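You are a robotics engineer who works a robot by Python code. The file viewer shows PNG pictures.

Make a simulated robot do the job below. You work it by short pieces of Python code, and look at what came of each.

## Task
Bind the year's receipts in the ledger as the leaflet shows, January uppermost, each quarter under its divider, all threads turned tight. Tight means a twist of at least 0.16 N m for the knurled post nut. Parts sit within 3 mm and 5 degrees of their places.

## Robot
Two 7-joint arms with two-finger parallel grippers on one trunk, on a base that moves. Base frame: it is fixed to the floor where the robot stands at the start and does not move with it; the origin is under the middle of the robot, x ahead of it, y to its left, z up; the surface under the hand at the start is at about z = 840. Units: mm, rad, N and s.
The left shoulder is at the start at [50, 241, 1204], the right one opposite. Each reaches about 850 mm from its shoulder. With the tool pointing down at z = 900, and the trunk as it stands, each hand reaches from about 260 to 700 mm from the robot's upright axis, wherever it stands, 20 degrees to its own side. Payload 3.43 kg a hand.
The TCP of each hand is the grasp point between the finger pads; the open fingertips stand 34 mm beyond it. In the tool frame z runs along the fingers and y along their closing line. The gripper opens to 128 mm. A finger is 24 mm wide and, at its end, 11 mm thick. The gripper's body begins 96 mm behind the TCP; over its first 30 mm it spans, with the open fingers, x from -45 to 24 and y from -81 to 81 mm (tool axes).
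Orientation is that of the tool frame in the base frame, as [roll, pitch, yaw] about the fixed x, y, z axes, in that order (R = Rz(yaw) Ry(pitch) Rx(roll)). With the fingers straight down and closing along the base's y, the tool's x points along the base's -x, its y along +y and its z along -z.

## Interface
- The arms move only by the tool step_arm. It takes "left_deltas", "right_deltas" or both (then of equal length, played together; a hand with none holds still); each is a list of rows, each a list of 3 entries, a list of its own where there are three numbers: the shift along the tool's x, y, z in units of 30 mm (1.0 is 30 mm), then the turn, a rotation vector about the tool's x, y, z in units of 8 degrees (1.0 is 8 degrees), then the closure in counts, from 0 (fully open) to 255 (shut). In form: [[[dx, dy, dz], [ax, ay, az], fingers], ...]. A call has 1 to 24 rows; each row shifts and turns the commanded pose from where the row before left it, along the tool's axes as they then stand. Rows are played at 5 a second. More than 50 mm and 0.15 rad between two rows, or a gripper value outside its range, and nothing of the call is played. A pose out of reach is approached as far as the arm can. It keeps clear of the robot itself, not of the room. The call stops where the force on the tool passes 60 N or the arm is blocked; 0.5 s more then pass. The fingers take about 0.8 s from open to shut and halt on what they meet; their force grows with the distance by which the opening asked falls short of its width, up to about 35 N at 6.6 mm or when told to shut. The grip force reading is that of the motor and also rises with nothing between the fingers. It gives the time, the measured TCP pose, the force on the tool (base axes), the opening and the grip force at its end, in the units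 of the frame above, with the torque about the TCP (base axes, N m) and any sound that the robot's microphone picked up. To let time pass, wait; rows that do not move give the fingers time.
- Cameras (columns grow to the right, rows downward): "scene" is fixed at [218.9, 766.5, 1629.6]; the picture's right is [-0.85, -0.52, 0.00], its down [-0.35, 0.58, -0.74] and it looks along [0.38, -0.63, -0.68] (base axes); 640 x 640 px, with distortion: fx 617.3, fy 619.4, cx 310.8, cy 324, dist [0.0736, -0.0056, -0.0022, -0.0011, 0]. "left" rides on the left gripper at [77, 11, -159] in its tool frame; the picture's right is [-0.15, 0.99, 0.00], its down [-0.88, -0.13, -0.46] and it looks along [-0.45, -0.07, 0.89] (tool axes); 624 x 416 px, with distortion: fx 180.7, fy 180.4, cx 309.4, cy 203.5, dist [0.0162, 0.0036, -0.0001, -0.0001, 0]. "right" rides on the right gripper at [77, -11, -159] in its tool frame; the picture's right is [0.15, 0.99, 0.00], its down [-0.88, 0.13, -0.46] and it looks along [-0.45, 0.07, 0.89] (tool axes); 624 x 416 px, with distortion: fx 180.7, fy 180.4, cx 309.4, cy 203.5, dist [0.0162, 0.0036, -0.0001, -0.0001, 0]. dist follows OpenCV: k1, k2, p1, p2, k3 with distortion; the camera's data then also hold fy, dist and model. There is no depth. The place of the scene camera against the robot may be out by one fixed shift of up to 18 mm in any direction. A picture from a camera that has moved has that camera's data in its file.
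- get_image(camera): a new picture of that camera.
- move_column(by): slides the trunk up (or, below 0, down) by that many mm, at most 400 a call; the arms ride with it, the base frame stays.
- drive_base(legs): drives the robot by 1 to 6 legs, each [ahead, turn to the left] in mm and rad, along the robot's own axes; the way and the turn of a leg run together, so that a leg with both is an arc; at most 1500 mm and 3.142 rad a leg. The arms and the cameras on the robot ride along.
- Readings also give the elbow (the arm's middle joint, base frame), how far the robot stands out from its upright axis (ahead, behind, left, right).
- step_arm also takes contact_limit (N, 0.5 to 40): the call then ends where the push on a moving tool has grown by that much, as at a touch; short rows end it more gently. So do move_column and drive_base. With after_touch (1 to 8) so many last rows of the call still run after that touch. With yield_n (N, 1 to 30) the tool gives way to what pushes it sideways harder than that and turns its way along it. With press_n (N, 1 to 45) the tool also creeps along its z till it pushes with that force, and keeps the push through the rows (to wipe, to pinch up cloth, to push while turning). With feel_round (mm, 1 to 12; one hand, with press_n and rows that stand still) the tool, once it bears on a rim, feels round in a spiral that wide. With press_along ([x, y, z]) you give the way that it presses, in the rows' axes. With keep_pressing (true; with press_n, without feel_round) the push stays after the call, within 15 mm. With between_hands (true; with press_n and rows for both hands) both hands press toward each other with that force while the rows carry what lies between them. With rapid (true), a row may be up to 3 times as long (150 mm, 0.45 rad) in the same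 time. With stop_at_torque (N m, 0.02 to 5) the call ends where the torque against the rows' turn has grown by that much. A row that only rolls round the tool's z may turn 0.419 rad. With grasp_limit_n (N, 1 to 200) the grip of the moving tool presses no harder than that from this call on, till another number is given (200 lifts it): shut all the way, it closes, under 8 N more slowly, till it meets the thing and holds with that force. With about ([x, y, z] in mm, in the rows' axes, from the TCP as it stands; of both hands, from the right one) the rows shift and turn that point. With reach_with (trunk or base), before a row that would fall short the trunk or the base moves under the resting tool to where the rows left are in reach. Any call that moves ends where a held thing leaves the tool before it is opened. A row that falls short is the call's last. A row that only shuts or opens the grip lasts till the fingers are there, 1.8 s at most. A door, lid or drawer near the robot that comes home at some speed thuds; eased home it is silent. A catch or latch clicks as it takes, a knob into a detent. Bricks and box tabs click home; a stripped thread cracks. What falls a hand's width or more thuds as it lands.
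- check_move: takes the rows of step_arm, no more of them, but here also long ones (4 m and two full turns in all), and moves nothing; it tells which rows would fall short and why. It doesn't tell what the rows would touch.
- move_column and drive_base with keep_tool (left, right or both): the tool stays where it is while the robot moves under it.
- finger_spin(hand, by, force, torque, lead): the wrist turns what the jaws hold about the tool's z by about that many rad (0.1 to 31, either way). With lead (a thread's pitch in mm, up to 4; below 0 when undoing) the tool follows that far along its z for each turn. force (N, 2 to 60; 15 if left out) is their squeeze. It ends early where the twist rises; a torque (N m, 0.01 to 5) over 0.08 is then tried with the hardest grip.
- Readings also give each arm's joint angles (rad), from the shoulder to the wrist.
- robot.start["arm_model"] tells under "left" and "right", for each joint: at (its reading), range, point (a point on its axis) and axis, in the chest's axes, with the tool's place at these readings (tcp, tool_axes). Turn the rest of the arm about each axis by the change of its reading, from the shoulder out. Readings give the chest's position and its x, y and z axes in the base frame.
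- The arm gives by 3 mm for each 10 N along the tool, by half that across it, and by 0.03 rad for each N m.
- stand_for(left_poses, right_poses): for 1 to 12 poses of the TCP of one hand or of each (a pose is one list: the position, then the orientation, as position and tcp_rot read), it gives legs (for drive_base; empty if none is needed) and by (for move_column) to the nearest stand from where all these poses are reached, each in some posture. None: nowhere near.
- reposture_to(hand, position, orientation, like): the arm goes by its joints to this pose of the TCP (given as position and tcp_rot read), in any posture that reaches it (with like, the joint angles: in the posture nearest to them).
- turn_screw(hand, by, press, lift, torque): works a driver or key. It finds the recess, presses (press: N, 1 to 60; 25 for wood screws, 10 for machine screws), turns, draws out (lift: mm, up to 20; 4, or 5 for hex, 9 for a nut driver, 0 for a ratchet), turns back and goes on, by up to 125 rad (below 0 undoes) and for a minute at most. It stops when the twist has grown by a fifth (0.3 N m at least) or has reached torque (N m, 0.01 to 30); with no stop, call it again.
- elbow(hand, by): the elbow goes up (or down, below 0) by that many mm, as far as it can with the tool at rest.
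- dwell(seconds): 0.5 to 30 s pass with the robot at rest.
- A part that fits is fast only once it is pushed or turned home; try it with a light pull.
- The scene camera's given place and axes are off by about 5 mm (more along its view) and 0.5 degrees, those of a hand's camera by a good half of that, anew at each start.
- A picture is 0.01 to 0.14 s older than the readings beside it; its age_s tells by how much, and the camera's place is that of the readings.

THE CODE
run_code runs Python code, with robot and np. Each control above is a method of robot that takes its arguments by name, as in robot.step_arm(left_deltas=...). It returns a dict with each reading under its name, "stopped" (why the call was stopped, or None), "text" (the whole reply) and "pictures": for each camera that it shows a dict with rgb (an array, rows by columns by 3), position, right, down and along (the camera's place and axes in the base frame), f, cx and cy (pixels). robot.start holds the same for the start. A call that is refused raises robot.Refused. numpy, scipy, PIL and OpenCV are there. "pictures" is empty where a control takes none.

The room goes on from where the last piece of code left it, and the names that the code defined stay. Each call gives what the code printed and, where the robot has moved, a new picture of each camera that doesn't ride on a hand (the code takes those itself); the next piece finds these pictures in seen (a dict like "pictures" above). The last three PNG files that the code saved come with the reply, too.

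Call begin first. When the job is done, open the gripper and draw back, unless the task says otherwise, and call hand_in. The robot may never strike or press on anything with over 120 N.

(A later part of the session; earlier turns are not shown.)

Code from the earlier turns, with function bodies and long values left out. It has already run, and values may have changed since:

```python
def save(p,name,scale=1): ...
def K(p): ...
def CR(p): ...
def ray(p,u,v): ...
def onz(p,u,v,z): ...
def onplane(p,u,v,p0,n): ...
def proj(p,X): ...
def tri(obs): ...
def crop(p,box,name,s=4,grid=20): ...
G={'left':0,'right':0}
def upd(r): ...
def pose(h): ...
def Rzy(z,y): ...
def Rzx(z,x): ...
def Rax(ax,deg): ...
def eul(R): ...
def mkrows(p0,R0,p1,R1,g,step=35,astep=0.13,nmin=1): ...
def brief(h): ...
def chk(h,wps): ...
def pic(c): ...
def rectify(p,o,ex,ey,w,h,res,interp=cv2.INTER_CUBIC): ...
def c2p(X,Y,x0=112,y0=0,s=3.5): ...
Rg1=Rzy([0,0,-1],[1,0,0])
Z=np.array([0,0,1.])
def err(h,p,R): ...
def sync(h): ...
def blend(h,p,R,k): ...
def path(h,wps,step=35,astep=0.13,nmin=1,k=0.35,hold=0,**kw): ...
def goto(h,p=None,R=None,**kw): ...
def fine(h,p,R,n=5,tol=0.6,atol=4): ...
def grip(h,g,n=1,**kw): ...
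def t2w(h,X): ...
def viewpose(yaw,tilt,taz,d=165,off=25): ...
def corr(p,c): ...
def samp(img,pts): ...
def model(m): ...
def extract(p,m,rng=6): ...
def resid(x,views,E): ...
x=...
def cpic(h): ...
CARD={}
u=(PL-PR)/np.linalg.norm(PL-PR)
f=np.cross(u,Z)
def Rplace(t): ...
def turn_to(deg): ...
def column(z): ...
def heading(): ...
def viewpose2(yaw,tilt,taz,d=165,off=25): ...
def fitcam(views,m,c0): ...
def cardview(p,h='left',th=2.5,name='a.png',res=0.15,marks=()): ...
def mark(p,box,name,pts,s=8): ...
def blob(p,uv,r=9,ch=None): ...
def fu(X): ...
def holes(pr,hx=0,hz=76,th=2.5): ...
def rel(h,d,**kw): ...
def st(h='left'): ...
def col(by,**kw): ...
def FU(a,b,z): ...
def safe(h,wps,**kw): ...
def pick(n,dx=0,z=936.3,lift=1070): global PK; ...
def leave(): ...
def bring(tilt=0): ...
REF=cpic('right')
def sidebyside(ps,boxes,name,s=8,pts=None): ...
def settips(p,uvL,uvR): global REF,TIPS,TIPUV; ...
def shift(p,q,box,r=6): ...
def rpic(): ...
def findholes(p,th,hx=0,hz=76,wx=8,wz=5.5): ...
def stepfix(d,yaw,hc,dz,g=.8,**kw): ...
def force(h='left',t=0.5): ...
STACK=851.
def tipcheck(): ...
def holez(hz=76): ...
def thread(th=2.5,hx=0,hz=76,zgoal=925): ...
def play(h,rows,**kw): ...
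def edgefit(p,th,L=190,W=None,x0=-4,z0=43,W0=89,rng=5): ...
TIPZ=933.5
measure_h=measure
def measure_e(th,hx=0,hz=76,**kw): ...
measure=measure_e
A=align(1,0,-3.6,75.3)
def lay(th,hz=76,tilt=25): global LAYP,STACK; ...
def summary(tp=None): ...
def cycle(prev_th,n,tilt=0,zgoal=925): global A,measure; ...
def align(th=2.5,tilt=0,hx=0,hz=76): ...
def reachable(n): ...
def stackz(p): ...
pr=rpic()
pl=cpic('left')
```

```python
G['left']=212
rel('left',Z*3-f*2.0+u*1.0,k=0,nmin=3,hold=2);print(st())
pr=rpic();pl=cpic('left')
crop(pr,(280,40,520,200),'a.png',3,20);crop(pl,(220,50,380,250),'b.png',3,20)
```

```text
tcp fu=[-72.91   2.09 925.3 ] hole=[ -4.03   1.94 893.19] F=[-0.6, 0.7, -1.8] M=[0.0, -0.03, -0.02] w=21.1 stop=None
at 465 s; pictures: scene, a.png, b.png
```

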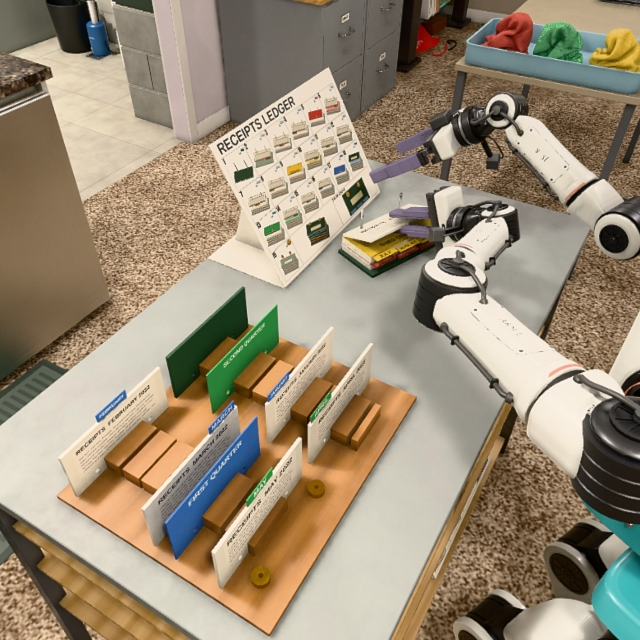

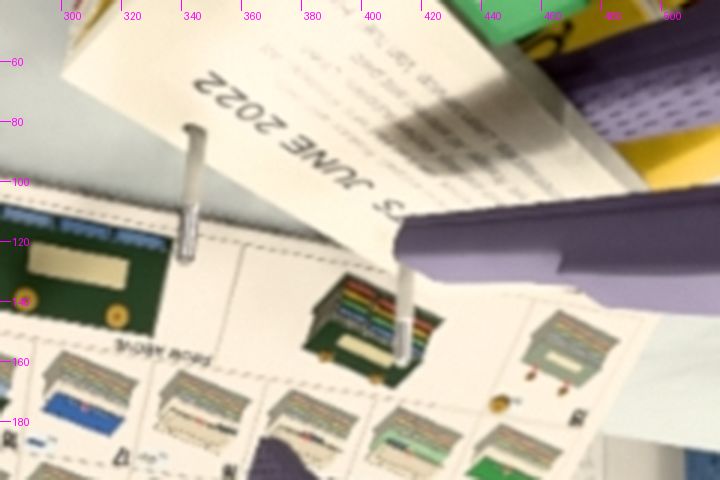

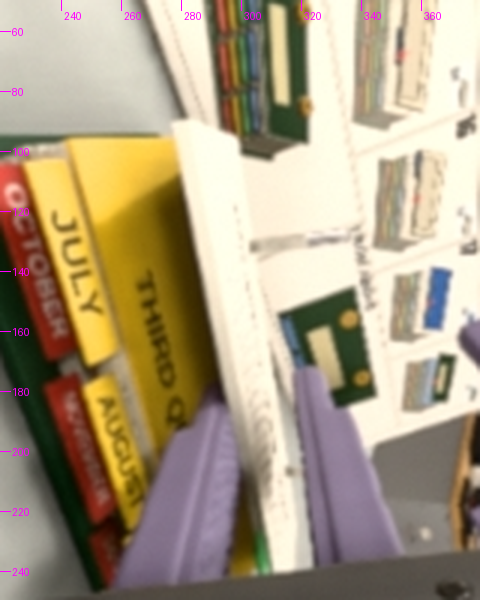

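```python
def finish(th,zend,hz=76,tilt=25):
    global STACK,LAYP
    r=goto('left',FU(-hz+3,0.5,zend),Rplace(tilt),step=5,contact_limit=5,k=.5)
    if r['stopped']: raise Exception(st())
    a=cpic('left');print('down',st())
    r=goto('left',FU(-hz-62,0.5,zend),Rplace(tilt),step=5,contact_limit=5,hold=1)
    if r['stopped']: raise Exception(st())
    b=cpic('left');STACK+=th;LAYP=(a,b)
def lay(th,hz=76,tilt=25):
    p,R=pose('left');t0=np.degrees(np.arcsin(-R[2,2]));thin=th<3
    w=10 if thin else 18
    zend=STACK+(34 if thin else 37)
    G['left']=235 if thin else 219
    a=-hz*np.cos(np.radians(t0))
    z1=max(p[2]+1,STACK+34*np.sin(np.radians(t0+5))+w/2+11+4,STACK+w/2+21)
    r=path('left',[(FU(a,0.5,z1),Rplace(t0+5))],nmin=4,contact_limit=6)
    if r['stopped']: raise Exception(st())
    z2=max(925,zend)
    r=path('left',[(FU(-hz+3,0.5,z2),Rplace(tilt))],astep=.06,contact_limit=5)
    if r['stopped']: raise Exception(st())
    finish(th,zend,hz,tilt)
finish(5,STACK+38.5);leave();summary(tipcheck())
x,y=CARD['May']
Rt=Rax([0,1,0],-15)@Rg1
print(chk('left',[([x,y,1020],Rg1),([x,y,934],Rg1),([x,y,1025],Rg1),([x-10,y-10,1065],Rt),([600,60,1075],Rg1)])['text'])
print(chk('left',[([x,y,1020],Rg1),([x,y,934],Rg1),([x,y,1025],Rg1),([x-10,y-10,1065],Rt),([560,200,1075],Rt),([600,60,1075],Rg1)])['text'])
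```

```text
down tcp fu=[-71.42   0.21 915.2 ] hole=[ -3.23  -0.08 881.65] F=[0.6, 0.3, 4.2] M=[0.01, -0.1, -0.02] w=20.7 stop=None
STOP stopped in row 3 (left hand): the force on the tool changed by as much as w
Traceback (most recent call last):
  File "code55", line 23, in <module>
    finish(5,STACK+38.5);leave();summary(tipcheck())
    ~~~~~~^^^^^^^^^^^^^^
  File "code55", line 8, in finish
    if r['stopped']: raise Exception(st())
                     ^^^^^^^^^^^^^^^^^^^^^
Exception: tcp fu=[-73.37  -0.02 916.7 ] hole=[ -4.91  -0.04 883.7 ] F=[0.3, -0.2, 1.1] M=[0.0, -0.02, -0.04] w=21.5 stop=stopped in row 3 (left hand): the force on the tool changed by as much as was asked; the commanded pose now lies on the row's line, as far along as the tool got
at 467 s; pictures: scene
```

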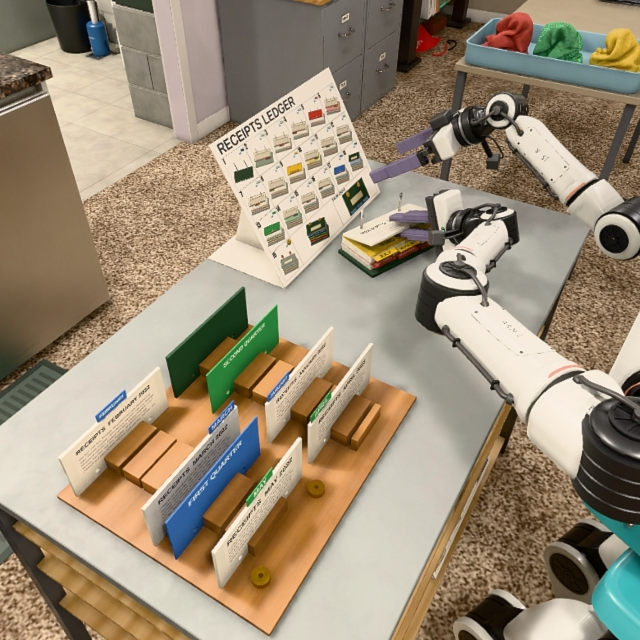

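```python
rel('left',Z*4,k=0,hold=1);print(st())
a=cpic('left')
r=goto('left',FU(-138,0.5,920.5),Rplace(25),step=5,contact_limit=5,hold=1);print(st())
if not r['stopped']:
    LAYP=(a,cpic('left'));STACK+=5.5
    leave();summary(tipcheck())
    x,y=CARD['May']
    Rt=Rax([0,1,0],-15)@Rg1
    print(chk('left',[([x,y,1020],Rg1),([x,y,934],Rg1),([x,y,1025],Rg1),([x-10,y-10,1065],Rt),([600,60,1075],Rg1)])['text'])
    print(chk('left',[([x,y,1020],Rg1),([x,y,934],Rg1),([x,y,1025],Rg1),([x-10,y-10,1065],Rt),([560,200,1075],Rt),([600,60,1075],Rg1)])['text'])
```

```text
tcp fu=[-74.11   0.76 920.  ] hole=[ -5.75   0.58 886.79] F=[-0.7, 0.3, -0.3] M=[0.0, 0.01, 0.03] w=21.6 stop=None
tcp fu=[-137.88    0.66  919.9 ] hole=[-69.19   0.68 887.38] F=[0.6, 0.5, -1.0] M=[-0.01, 0.0, 0.0] w=21.6 stop=None
elbows [420.7, 172.2, 1133.0] [440.1, 235.1, 1169.8]
tip shift [(array([-0.34,  0.5 ]), 0.88), (array([-0.14,  0.43]), 0.89)] bg (array([-0.29,  1.21]), np.float32(0.97270715))
every row is in reach
every row is in reach
at 474 s; pictures: scene, c.png
```

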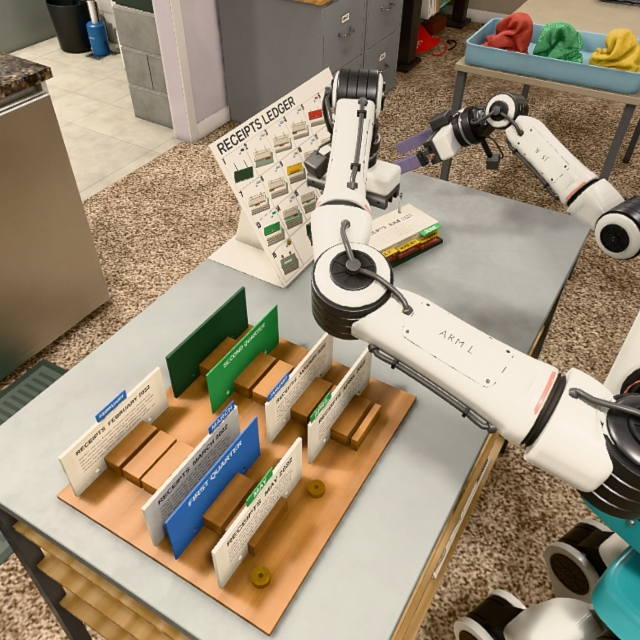

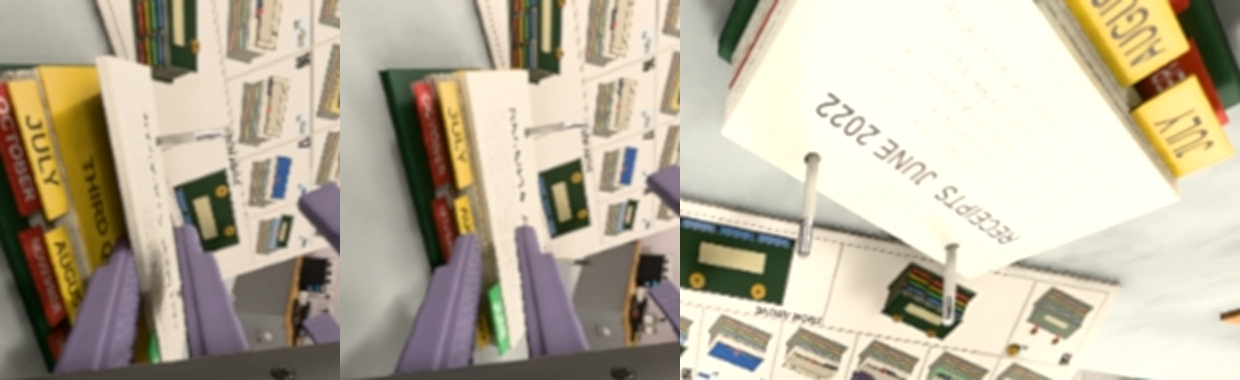

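```python
def retip(show=True):
    global TIPZ
    p=cpic('right');uvs=[]
    for uv in TIPUV0:
        x,y=int(round(uv[0])),int(round(uv[1]));d,sc=shift(REF0,p,(x-4,y-17,x+5,y+4),r=12);uvs.append(uv+d);print(d,sc)
    sp=np.linalg.norm(onz(p,*uvs[0],933.5)-onz(p,*uvs[1],933.5));cz=p['position'][2]
    TIPZ=cz-(cz-933.5)*108.1/sp;settips(p,*uvs);print(p['position'])
    if show: sidebyside([p],[(int(a)-17,int(b)-24,int(a)+17,int(b)+10) for a,b in uvs[::-1]],'t.png',11,TIPS)
REF0=REF;TIPUV0=[a.copy() for a in TIPUV]
retip()
```

```text
[-0.66  1.82] 0.8396433
[-0.45  1.81] 0.88227415
tips [  0.94  53.28 933.02] [ -0.04 -54.81 933.02] 108.09999999999997
[ 501.98 -366.11 1027.02]
at 474 s; pictures: t.png
```

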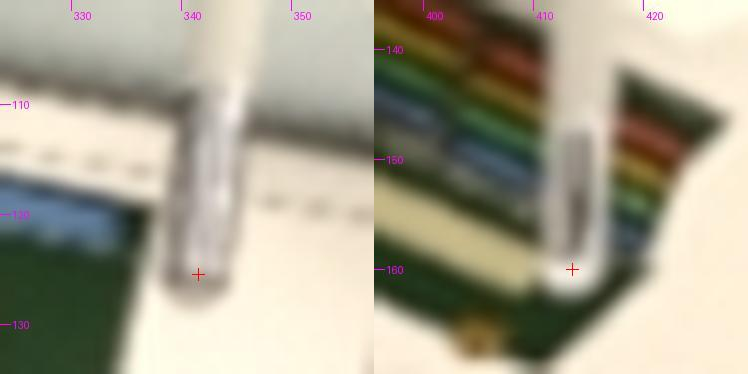

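```python
def place(n,tilt=0,zgoal=925):
    global measure,A
    q=n[0]=='Q';measure=measure_e if q else measure_h;th=1 if q else 2.5
    A=align(th,tilt,-2 if q else -1.5,75.3);ok=thread(th,A[3][0],A[3][2],zgoal);print(n,ok,st())
pick('May',lift=1025)
safe('left',[([x-10,y-10,1068],Rt),([560,200,1078],Rt)])
bring();place('May')
```

```text
grip May (array([ 0.18,  2.07, -0.8 ]), array([ 1.02, -6.59, -5.2 ])) 4.0 34.7 [0.2, -0.1, 0.3]
lifted 4.0 [-0.5, -0.5, -1.1] [275.7, 588.8, 1143.9]
elbows [434.5, 254.4, 1203.5] [411.1, 158.8, 1140.4] [383.3, 118.5, 1097.5] [-3.3, 109.0, 1139.0]
  z=949.6 eL=(-0.4,0.1) eR=(-1.3,0.1) sp=108.1 tool=-0.2,76.9 sc=[116, 161]
  z=945.1 eL=(-1.2,-1.8) eR=(-0.7,-1.8) sp=108.4 tool=1.0,76.2 sc=[128, 171]
  z=941.2 eL=(-1.6,-0.8) eR=(-0.7,-0.3) sp=109.8 tool=0.8,77.5 sc=[97, 178]
  z=940.3 eL=(1.1,0.5) eR=(0.8,0.1) sp=106.6 tool=-3.1,74.6 sc=[129, 170]
  z=937.5 eL=(-0.0,-1.1) eR=(-0.4,-1.2) sp=107.9 tool=-1.4,75.9 sc=[114, 196]
  z=937.3 eL=(0.2,1.2) eR=(0.1,1.0) sp=107.4 tool=-0.3,76.2 sc=[107, 174]
  thread 925.5 [ 0.28  0.56 -0.17]
May True tcp fu=[-77.19  -1.52 925.4 ] hole=[ -1.19  -1.35 925.54] F=[-0.6, 0.2, -1.1] M=[-0.04, 0.01, 0.01] w=4.0 stop=None
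at 502 s; pictures: scene, a.png
```

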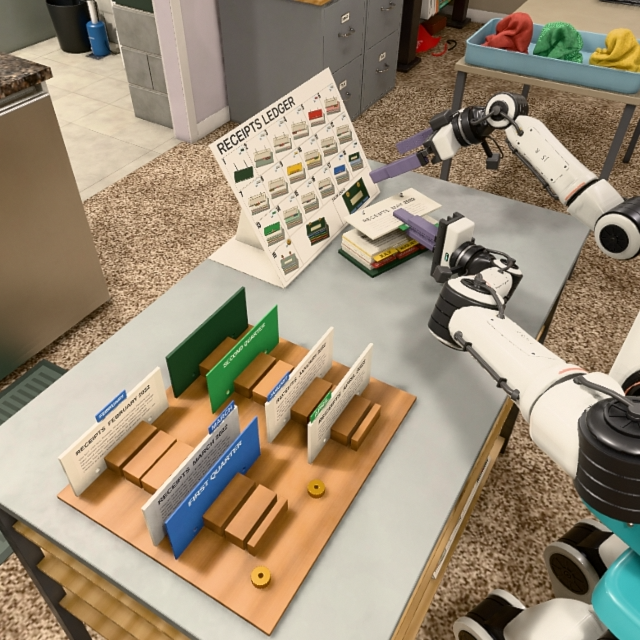

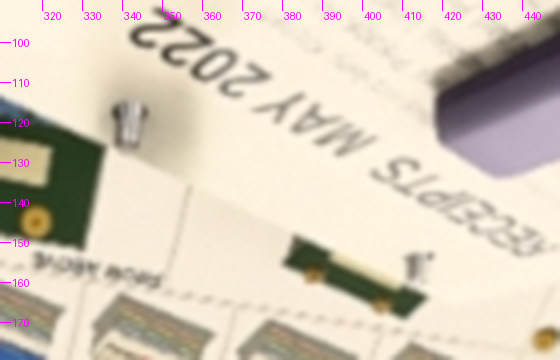

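```python
def lay(th,hz=76,tilt=22):
    p,R=pose('left');t0=np.degrees(np.arcsin(-R[2,2]));thin=th<3
    w=10 if thin else 18
    zend=STACK+(34 if thin else 37.5)
    G['left']=235 if thin else 219
    a=-hz*np.cos(np.radians(t0))
    z1=max(p[2]+1,STACK+34*np.sin(np.radians(t0+5))+w/2+11+5,STACK+w/2+22)
    r=path('left',[(FU(a,0.5,z1),Rplace(t0+5))],nmin=4,contact_limit=6)
    if r['stopped']: raise Exception(st())
    z2=max(925,zend)
    r=path('left',[(FU(-hz+3,0.5,z2),Rplace(tilt))],astep=.06,contact_limit=5)
    if r['stopped']: raise Exception(st())
    finish(th,zend,hz,tilt)
def cycle(prev_th,n,tilt=0,zgoal=925):
    if prev_th:
        lay(prev_th);leave();summary(tipcheck())
    pick(n);bring(tilt);place(n,tilt,zgoal)
cycle(5,'Apr')
```

```text
down tcp fu=[-73.23  -0.39 923.4 ] hole=[ -2.77  -0.05 894.91] F=[-0.2, -0.5, 0.1] M=[0.0, 0.0, 0.03] w=18.3 stop=None
elbows [416.7, 167.8, 1146.5] [437.7, 237.5, 1176.3]
tip shift [(array([-0.03,  0.02]), 0.95), (array([-0.03, -0.09]), 0.96)] bg (array([ 0.13, -0.25]), np.float32(0.98122734))
grip Apr (array([-0.02, -1.4 ,  1.1 ]), array([-2. ,  0.6,  6.8])) 4.0 34.8 [0.6, -0.6, -0.3]
lifted 4.0 [0.4, -0.8, -1.9] [398.0, 472.5, 1193.0]
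elbows [432.9, 253.2, 1215.6] [407.2, 152.7, 1153.1] [377.7, 109.1, 1108.9] [-3.3, 108.5, 1136.1]
  z=950.7 eL=(0.6,1.1) eR=(-0.1,0.8) sp=106.8 tool=-4.1,73.3 sc=[111, 172]
  z=944.5 eL=(-0.6,0.5) eR=(-0.1,0.2) sp=107.0 tool=-5.7,73.5 sc=[120, 151]
  z=941.8 eL=(-0.9,0.2) eR=(-0.2,0.0) sp=107.6 tool=-3.5,74.8 sc=[112, 159]
  z=938.7 eL=(-0.6,-0.4) eR=(-1.2,-0.8) sp=106.6 tool=-4.6,73.8 sc=[121, 170]
  z=938.3 eL=(1.4,0.8) eR=(1.2,0.4) sp=106.5 tool=-5.9,73.4 sc=[131, 161]
  z=936.8 eL=(-0.0,0.5) eR=(0.6,0.5) sp=108.2 tool=-2.9,75.6 sc=[127, 175]
  thread 924.1 [0.45 0.39 0.13]
Apr True tcp fu=[-74.03   2.19 924.4 ] hole=[  1.97   1.83 924.08] F=[1.0, 1.6, -0.6] M=[-0.02, 0.0, 0.07] w=4.0 stop=None
at 535 s; pictures: scene, c.png, a.png
```

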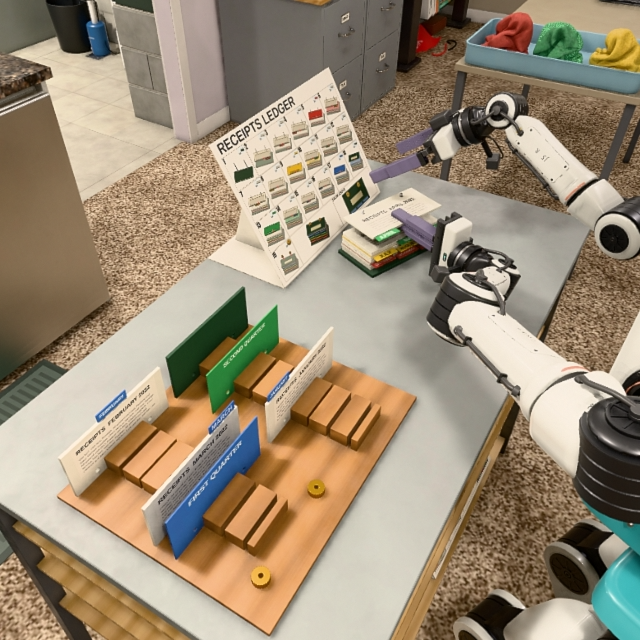

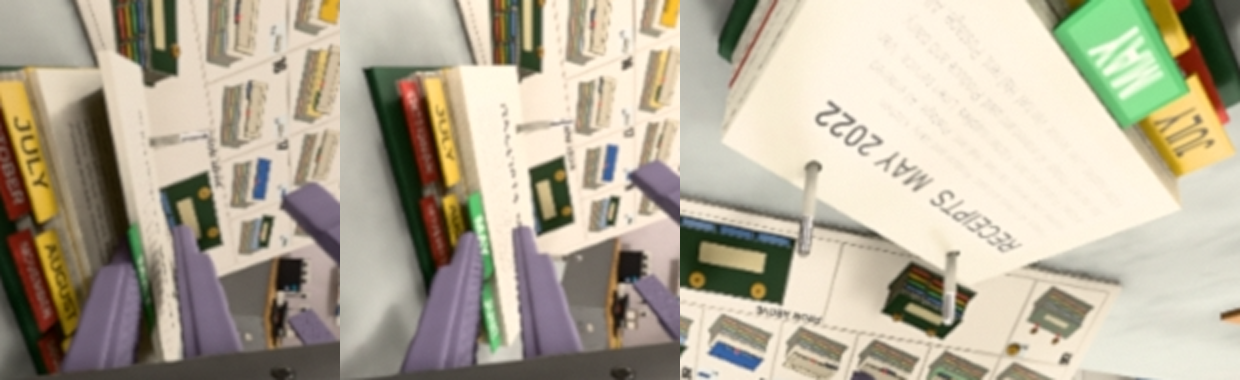

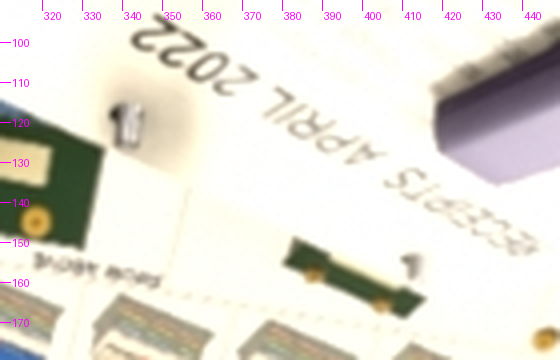

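```python
cycle(5,'Q2',zgoal=926);print(STACK)
```

```text
down tcp fu=[-72.49   0.75 927.5 ] hole=[ -1.95   0.8  899.23] F=[0.2, 0.2, -1.1] M=[0.0, -0.03, -0.01] w=18.0 stop=None
elbows [419.1, 174.2, 1148.9] [436.2, 234.7, 1184.1]
tip shift [(array([-0.13, -0.04]), 0.95), (array([-0.17, -0.  ]), 0.95)] bg (array([-0.09, -0.11]), np.float32(0.9927304))
grip Q2 (array([ 0.03,  0.85, -0.1 ]), array([2.  , 4.59, 0.79])) 0.9 34.5 [0.2, 1.6, 0.1]
lifted 0.9 [0.0, -0.9, -0.7] [434.5, 367.8, 1216.6]
elbows [433.7, 248.1, 1209.9] [406.4, 151.6, 1149.1] [378.5, 111.9, 1109.1] [-3.2, 108.1, 1136.4]
  z=948.4 eL=(1.7,-0.9) eR=(0.5,-1.0) dy=-0.0 tool=-3.3,75.5 n=[15  4 17 13] sd=0.13
  z=943.6 eL=(0.2,-1.2) eR=(-0.2,-1.3) dy=0.3 tool=-3.2,74.8 n=[16  5 23 17] sd=0.48
  z=939.6 eL=(-0.0,-1.4) eR=(-0.6,-1.5) dy=-0.2 tool=-3.6,74.4 n=[16  4 22 19] sd=0.57
  z=938.4 eL=(0.5,-0.5) eR=(0.1,-0.6) dy=-0.7 tool=-2.3,74.9 n=[17  4 20 20] sd=0.49
  thread 923.9 [ 0.17 -0.16 -0.47]
Q2 True tcp fu=[-74.09   3.46 924.1 ] hole=[  1.9    2.33 923.93] F=[0.4, -0.4, 0.0] M=[0.01, -0.01, 0.03] w=0.9 stop=None
895.5
at 569 s; pictures: scene, c.png, a.png
```

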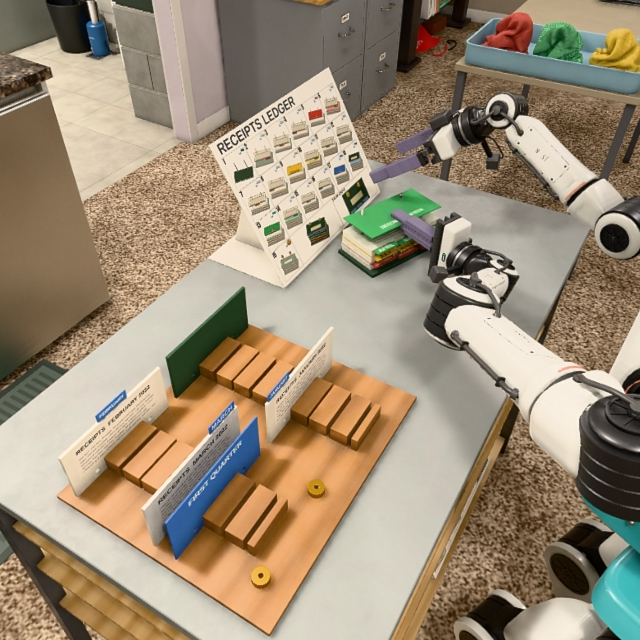

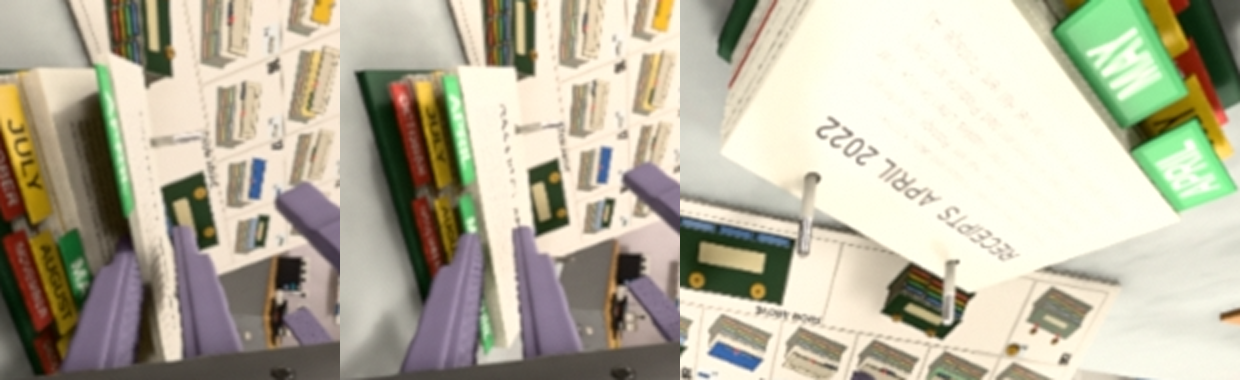

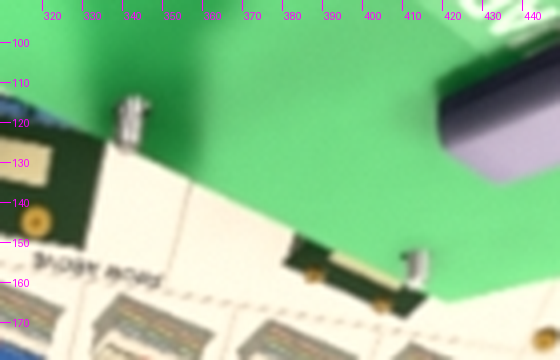

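```python
cycle(2,'Mar',zgoal=926);print(STACK)
```

```text
down tcp fu=[-72.56   2.02 930.1 ] hole=[ -2.22   2.4  901.33] F=[0.0, 0.8, 0.0] M=[-0.01, 0.0, -0.02] w=9.6 stop=None
elbows [416.0, 171.8, 1145.5] [441.6, 237.0, 1177.1]
tip shift [(array([-0.09,  0.21]), 0.91), (array([-0.11, -0.07]), 0.94)] bg (array([ 0.07, -0.27]), np.float32(0.9780091))
grip Mar (array([-1.81, -1.15, -1.2 ]), array([1.  , 2.59, 2.8 ])) 3.8 35.1 [0.2, -0.7, -0.7]
lifted 3.8 [-0.9, -0.4, -1.3] [348.1, 530.3, 1176.6]
elbows [436.0, 249.7, 1216.8] [407.1, 154.6, 1155.5] [376.4, 114.5, 1107.6] [-4.3, 107.6, 1146.8]
  z=947.1 eL=(-3.2,0.2) eR=(-3.2,-0.2) sp=106.7 tool=-4.3,76.8 sc=[98, 159]
  z=945.4 eL=(-0.6,-1.3) eR=(-0.5,-1.1) sp=109.2 tool=0.1,78.6 sc=[119, 148]
  z=942.4 eL=(-1.9,-1.2) eR=(-2.5,-1.2) sp=108.0 tool=-0.9,77.5 sc=[109, 176]
  z=938.2 eL=(-0.1,-1.4) eR=(-0.1,-1.5) sp=107.9 tool=0.2,77.3 sc=[124, 160]
  z=938.0 eL=(0.1,0.5) eR=(-0.2,0.3) sp=107.0 tool=-3.0,77.4 sc=[112, 177]
  thread 924.4 [-0.05  0.06 -1.07]
Mar True tcp fu=[-77.43   1.29 924.8 ] hole=[ -1.43   1.38 924.4 ] F=[-0.2, 0.2, -0.1] M=[0.01, 0.02, 0.0] w=3.8 stop=None
897.5
at 604 s; pictures: scene, c.png, a.png
```

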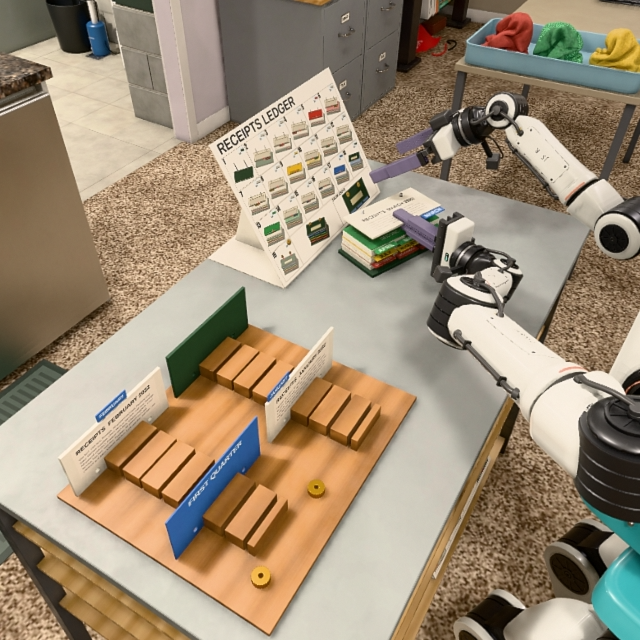

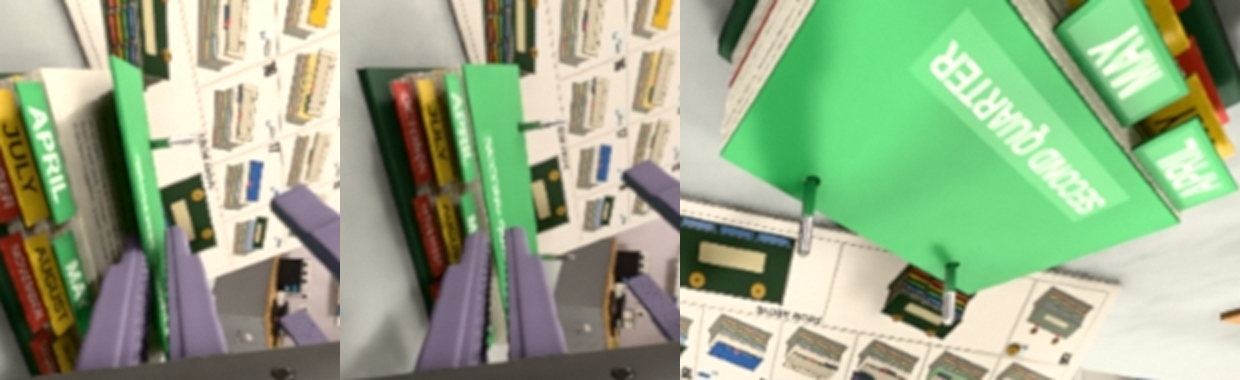

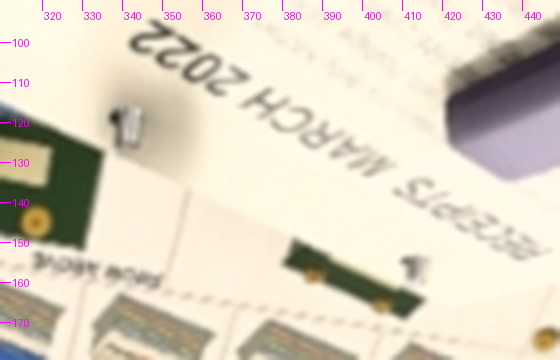

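```python
lay(5);leave();summary(tipcheck())
RP=pose('right');H0=heading();print(RP,H0)
turn_to(-39);print(heading(),brief('left'));print(reachable('Feb'),reachable('Cov'))
```

```text
down tcp fu=[-72.02  -0.46 935.  ] hole=[ -1.62  -0.47 906.37] F=[0.1, 0.3, -0.3] M=[-0.01, -0.02, -0.04] w=17.9 stop=None
elbows [418.6, 172.5, 1141.0] [439.5, 233.4, 1169.4]
tip shift [(array([-0.1 ,  0.09]), 0.83), (array([-0.19, -0.2 ]), 0.93)] bg (array([-0.  , -0.25]), np.float32(0.9799086))
(array([ 670.7, -348.8, 1000.3]), array([[-0.58, -0.05,  0.82],
       [-0.03,  1.  ,  0.04],
       [-0.82, -0.  , -0.58]])) -23.765856923506124
-38.879029553749525 left p=[ 541.8 -108.4 1050.8] z=[-0. -0. -1.] y=[ 0.97 -0.26 -0.  ] F=[0.4, 0.0, -0.8] M=[0.05, -0.02, -0.02] w=17.9 g=0.1 q=[1.754, 0.428, -1.381, 1.14, 1.618, -1.876, -0.421] stop=None
every row is in reach every row is in reach
at 615 s; pictures: scene, c.png
```

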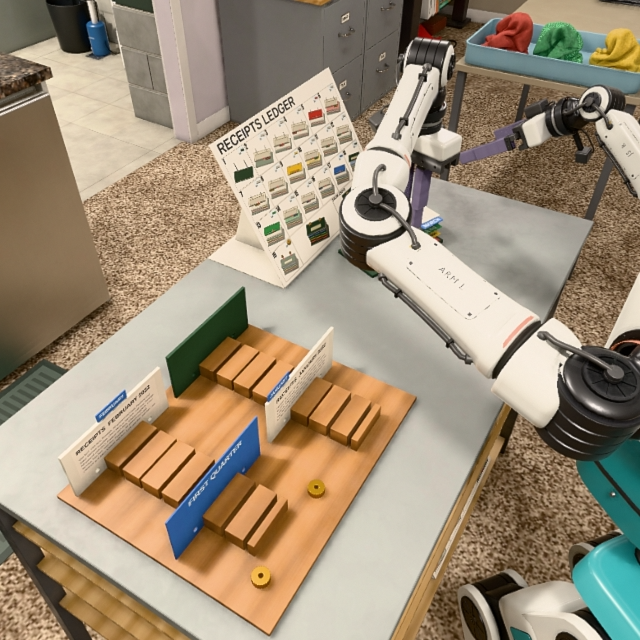

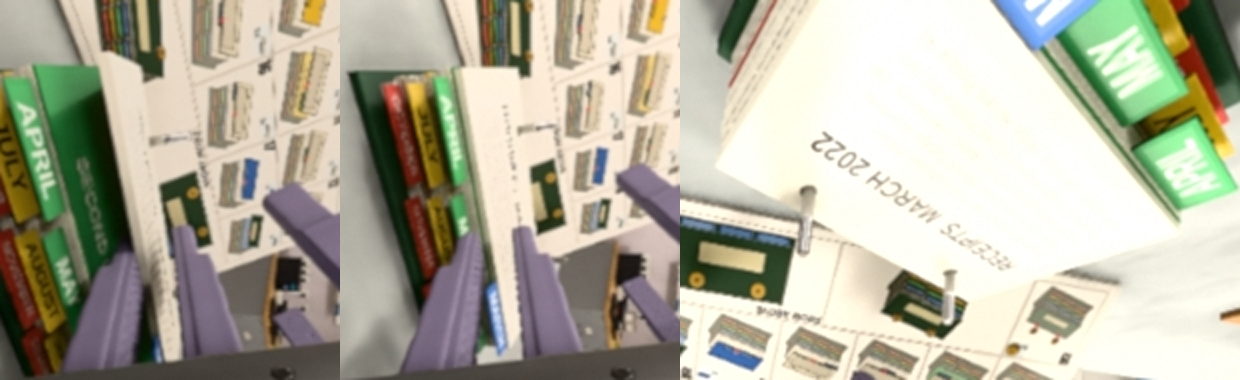

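```python
pick('Feb')
safe('left',[([660,300,1078],Rg1),([590,0,1078],Rg1)])
turn_to(H0);print(heading(),pose('right')[0])
goto('right',RP[0],RP[1]);print(fine('right',RP[0],RP[1],n=4,tol=1,atol=5))
retip()
```

```text
grip Feb (array([ 0.1 ,  0.76, -0.5 ]), array([-1.  , -2.59, -0.2 ])) 3.9 34.9 [-0.5, 0.1, 1.2]
lifted 3.9 [1.1, -0.5, -1.1] [461.9, 398.6, 1196.2]
-23.92234836862627 [ 669.3 -348.7  999.7]
(array([1.3, 0.1, 0.9]), array([ 0.46,  2.03, -5.18]))
[-1.6   2.76] 0.72028446
[-0.33  2.68] 0.85071725
tips [ -0.11  53.96 933.72] [ -1.71 -54.13 933.72] 108.09999999999991
[ 501.17 -366.08 1026.72]
at 634 s; pictures: scene, t.png
```

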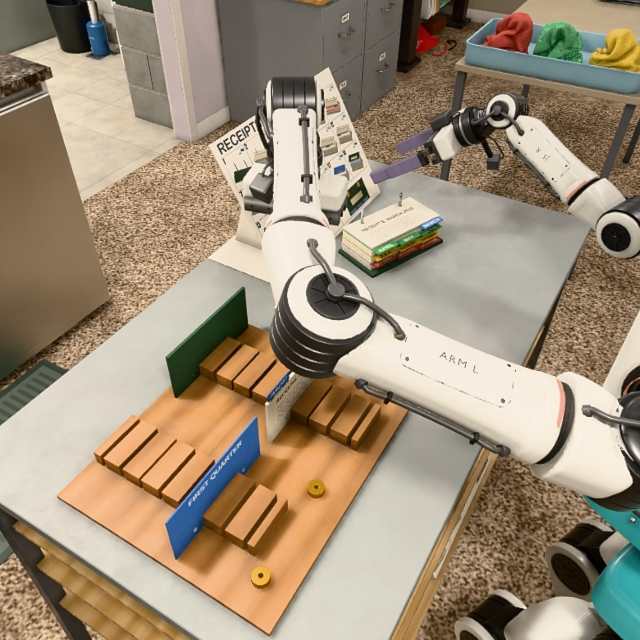

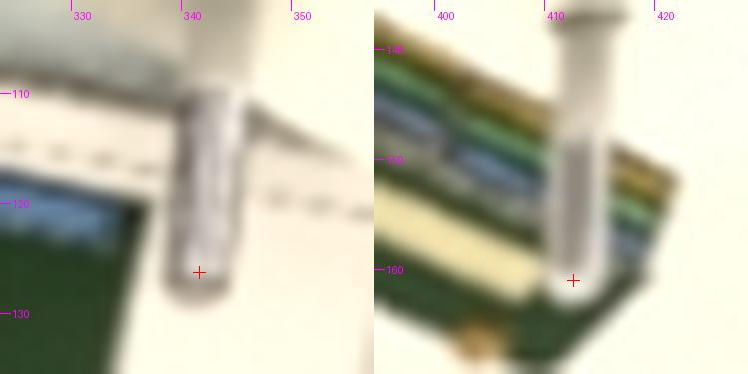

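```python
settips(REF,TIPUV[0],TIPUV[1]+[-.25,0]);bring(2);place('Feb',tilt=2,zgoal=927)
```

```text
tips [ -0.11  53.96 933.72] [ -1.57 -54.3  933.72] 108.26451348936182
elbows [430.6, 248.8, 1234.5] [398.6, 143.8, 1171.9] [382.1, 111.3, 1121.8] [-4.1, 108.6, 1142.9]
  z=950.0 eL=(0.0,-2.7) eR=(0.4,-2.6) sp=108.8 tool=0.8,75.3 sc=[83, 169]
  z=945.2 eL=(0.9,-1.1) eR=(0.3,-1.3) sp=107.2 tool=-1.8,73.4 sc=[111, 153]
  z=942.1 eL=(0.4,-0.4) eR=(-0.3,-0.2) sp=109.0 tool=1.8,76.0 sc=[101, 180]
  z=940.0 eL=(-0.9,-0.8) eR=(-1.0,-1.0) sp=107.5 tool=-0.5,74.5 sc=[119, 162]
  z=936.8 eL=(-1.0,-0.9) eR=(-1.2,-1.3) sp=106.5 tool=-0.7,72.8 sc=[115, 175]
  z=936.6 eL=(-0.6,-0.2) eR=(-0.5,-0.4) sp=107.6 tool=1.0,75.6 sc=[120, 164]
  thread 925.4 [ 0.35  0.22 -0.13]
Feb True tcp fu=[-76.92  -0.56 928.4 ] hole=[ -0.98  -0.77 925.42] F=[1.2, 0.5, -0.1] M=[-0.01, 0.0, 0.05] w=3.9 stop=None
at 646 s; pictures: scene, a.png
```

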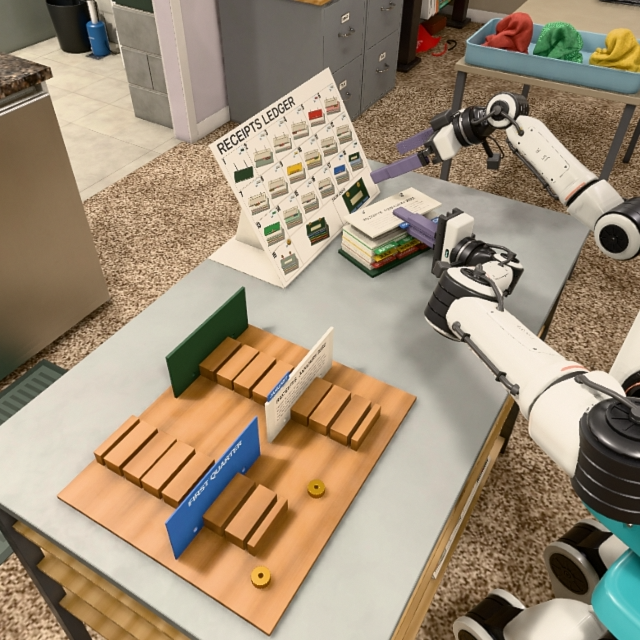

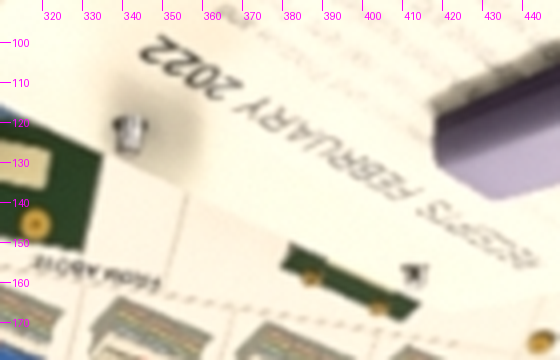

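```python
cycle(5,'Jan',tilt=5,zgoal=927.5);print(STACK)
```

```text
down tcp fu=[-72.76  -0.75 940.5 ] hole=[ -2.25  -0.94 912.15] F=[0.3, 0.9, -0.2] M=[-0.04, 0.0, -0.02] w=17.9 stop=None
elbows [414.2, 167.1, 1155.6] [438.4, 236.0, 1188.6]
tip shift [(array([-0.14,  0.46]), 0.8), (array([-0.07,  0.07]), 0.96)] bg (array([ 0.18, -0.15]), np.float32(0.98668706))
grip Jan (array([0.52, 1.14, 0.2 ]), array([-5.  , -1.59,  1.79])) 4.0 34.9 [0.5, -0.4, 0.5]
lifted 4.0 [0.5, -0.3, 0.1] [410.3, 445.8, 1204.3]
elbows [431.0, 247.2, 1222.3] [405.2, 149.9, 1154.3] [385.9, 119.2, 1124.4] [-3.6, 107.5, 1139.7]
  z=948.1 eL=(-0.1,-0.7) eR=(0.1,-0.5) sp=108.7 tool=0.6,74.6 sc=[93, 162]
  z=946.0 eL=(0.4,0.1) eR=(0.8,0.5) sp=109.5 tool=0.2,75.6 sc=[81, 156]
  z=941.6 eL=(0.2,0.2) eR=(0.4,-0.1) sp=107.0 tool=-1.9,72.6 sc=[100, 155]
  z=938.4 eL=(-0.1,-1.2) eR=(-0.5,-1.2) sp=108.1 tool=-0.7,73.9 sc=[103, 152]
  z=938.1 eL=(0.4,-2.6) eR=(-0.3,-2.3) sp=109.3 tool=1.0,75.7 sc=[101, 170]
  z=936.9 eL=(-0.4,-0.7) eR=(0.1,-0.6) sp=109.0 tool=0.0,75.3 sc=[110, 155]
  thread 928.0 [1.01 1.29 0.62]
Jan True tcp fu=[-74.82   0.38 934.8 ] hole=[  0.87   0.69 927.95] F=[1.1, 1.6, 0.5] M=[0.0, -0.04, 0.13] w=4.0 stop=None
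907.5
at 682 s; pictures: scene, c.png, a.png
```

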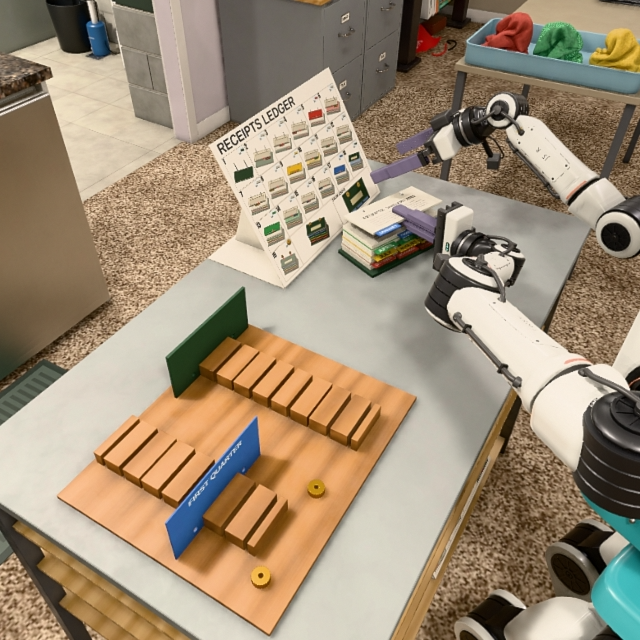

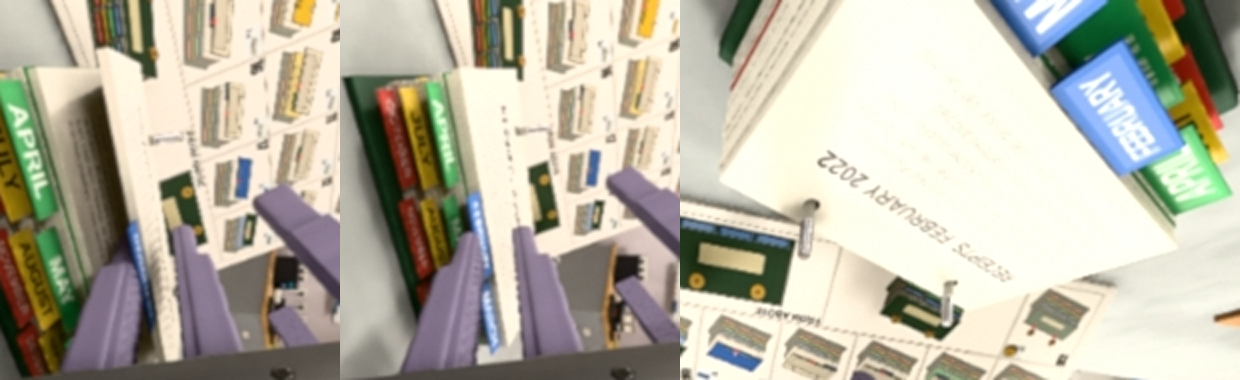

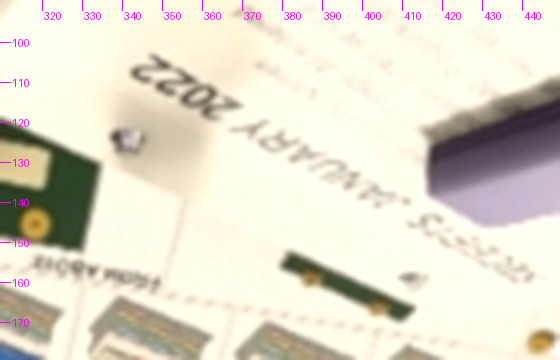

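```python
rel('left',-Z*3+u*.6+f*.2,step=1.5,contact_limit=4,k=0,hold=1);print(st())
cycle(5,'Q1',tilt=8,zgoal=928);print(STACK)
```

```text
tcp fu=[-74.96   0.75 931.4 ] hole=[  0.73   0.91 924.55] F=[1.4, 2.3, 0.5] M=[-0.02, -0.04, 0.12] w=4.0 stop=None
down tcp fu=[-72.83   1.05 945.  ] hole=[ -2.37   1.24 916.51] F=[-0.7, -1.0, -0.1] M=[0.01, -0.04, 0.0] w=18.0 stop=None
elbows [416.3, 170.5, 1173.6] [437.3, 240.6, 1204.2]
tip shift [(array([-0.18,  0.57]), 0.5), (array([-0.24,  0.38]), 0.89)] bg (array([ 0.18, -0.21]), np.float32(0.98068154))
grip Q1 (array([ 0.3 ,  1.82, -0.5 ]), array([-8.  ,  4.6 ,  1.81])) 1.0 35.8 [-1.5, -0.4, 0.5]
lifted 1.0 [-0.8, 0.8, -1.0] [330.3, 554.4, 1175.8]
elbows [432.6, 247.8, 1226.6] [404.1, 149.2, 1162.5] [385.1, 115.9, 1142.6] [-2.1, 108.2, 1144.0]
  z=949.4 eL=(1.6,-2.1) eR=(0.9,-2.3) dy=0.1 tool=0.2,73.7 n=[15  2 16  3] sd=0.11
Traceback (most recent call last):
  File "code66", line 3, in <module>
    cycle(5,'Q1',tilt=8,zgoal=928);print(STACK)
    ~~~~~^^^^^^^^^^^^^^^^^^^^^^^^^
  File "code59", line 18, in cycle
    pick(n);bring(tilt);place(n,tilt,zgoal)
                        ~~~~~^^^^^^^^^^^^^^
  File "code58", line 5, in place
    A=align(th,tilt,-2 if q else -1.5,75.3);ok=thread(th,A[3][0],A[3][2],zgoal);print(n,ok,st())
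  File "code47", line 6, in align
    if min(sc)<25 or abs(sp-108)>3.5: raise Exception('holes not found')
                                      ^^^^^^^^^^^^^^^^^^^^^^^^^^^^^^^^^^
Exception: holes not found
at 712 s; pictures: scene, c.png
```

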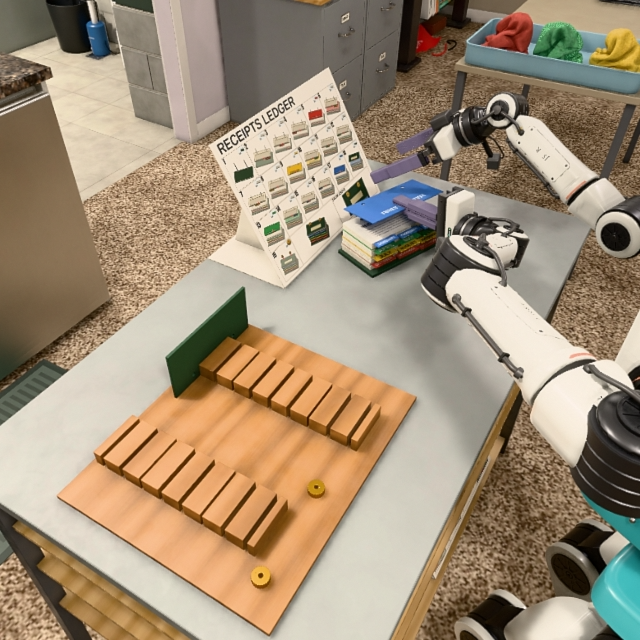

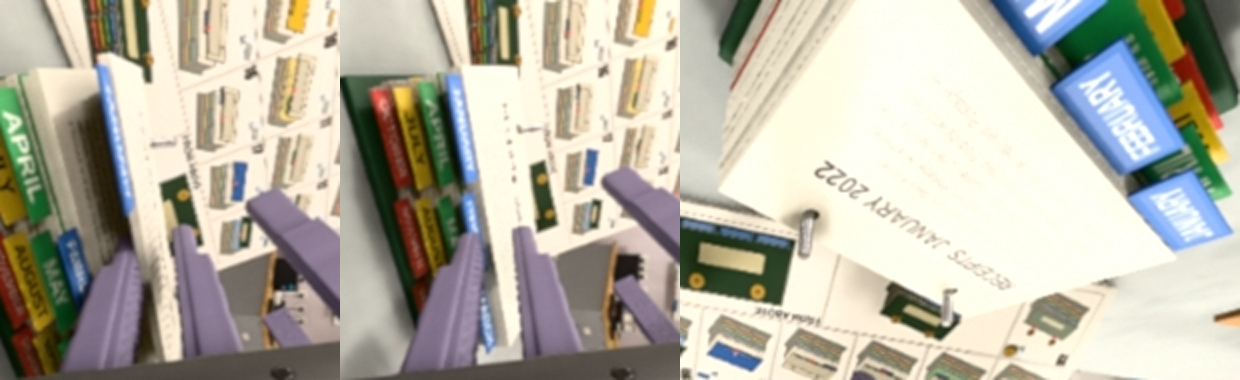

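```python
p=rpic();crop(p,(270,0,540,220),'a.png',4,20)
m,(es,c,Rm),cnt,sd=edgefit(p,1,W=88,x0=0,z0=42,W0=88);print(m,cnt)
hs=[c+Rm@np.array([s,0,32]) for s in (54,-54)]
sidebyside([p],[tuple(int(v) for v in (a-15,b-12,a+15,b+12)) for a,b in proj(p,hs)],'b.png',12,hs)
```

```text
[ 0.5   0.09 41.75 -0.76 88.  ] [15  1 16  5]
at 712 s; pictures: a.png, b.png
```

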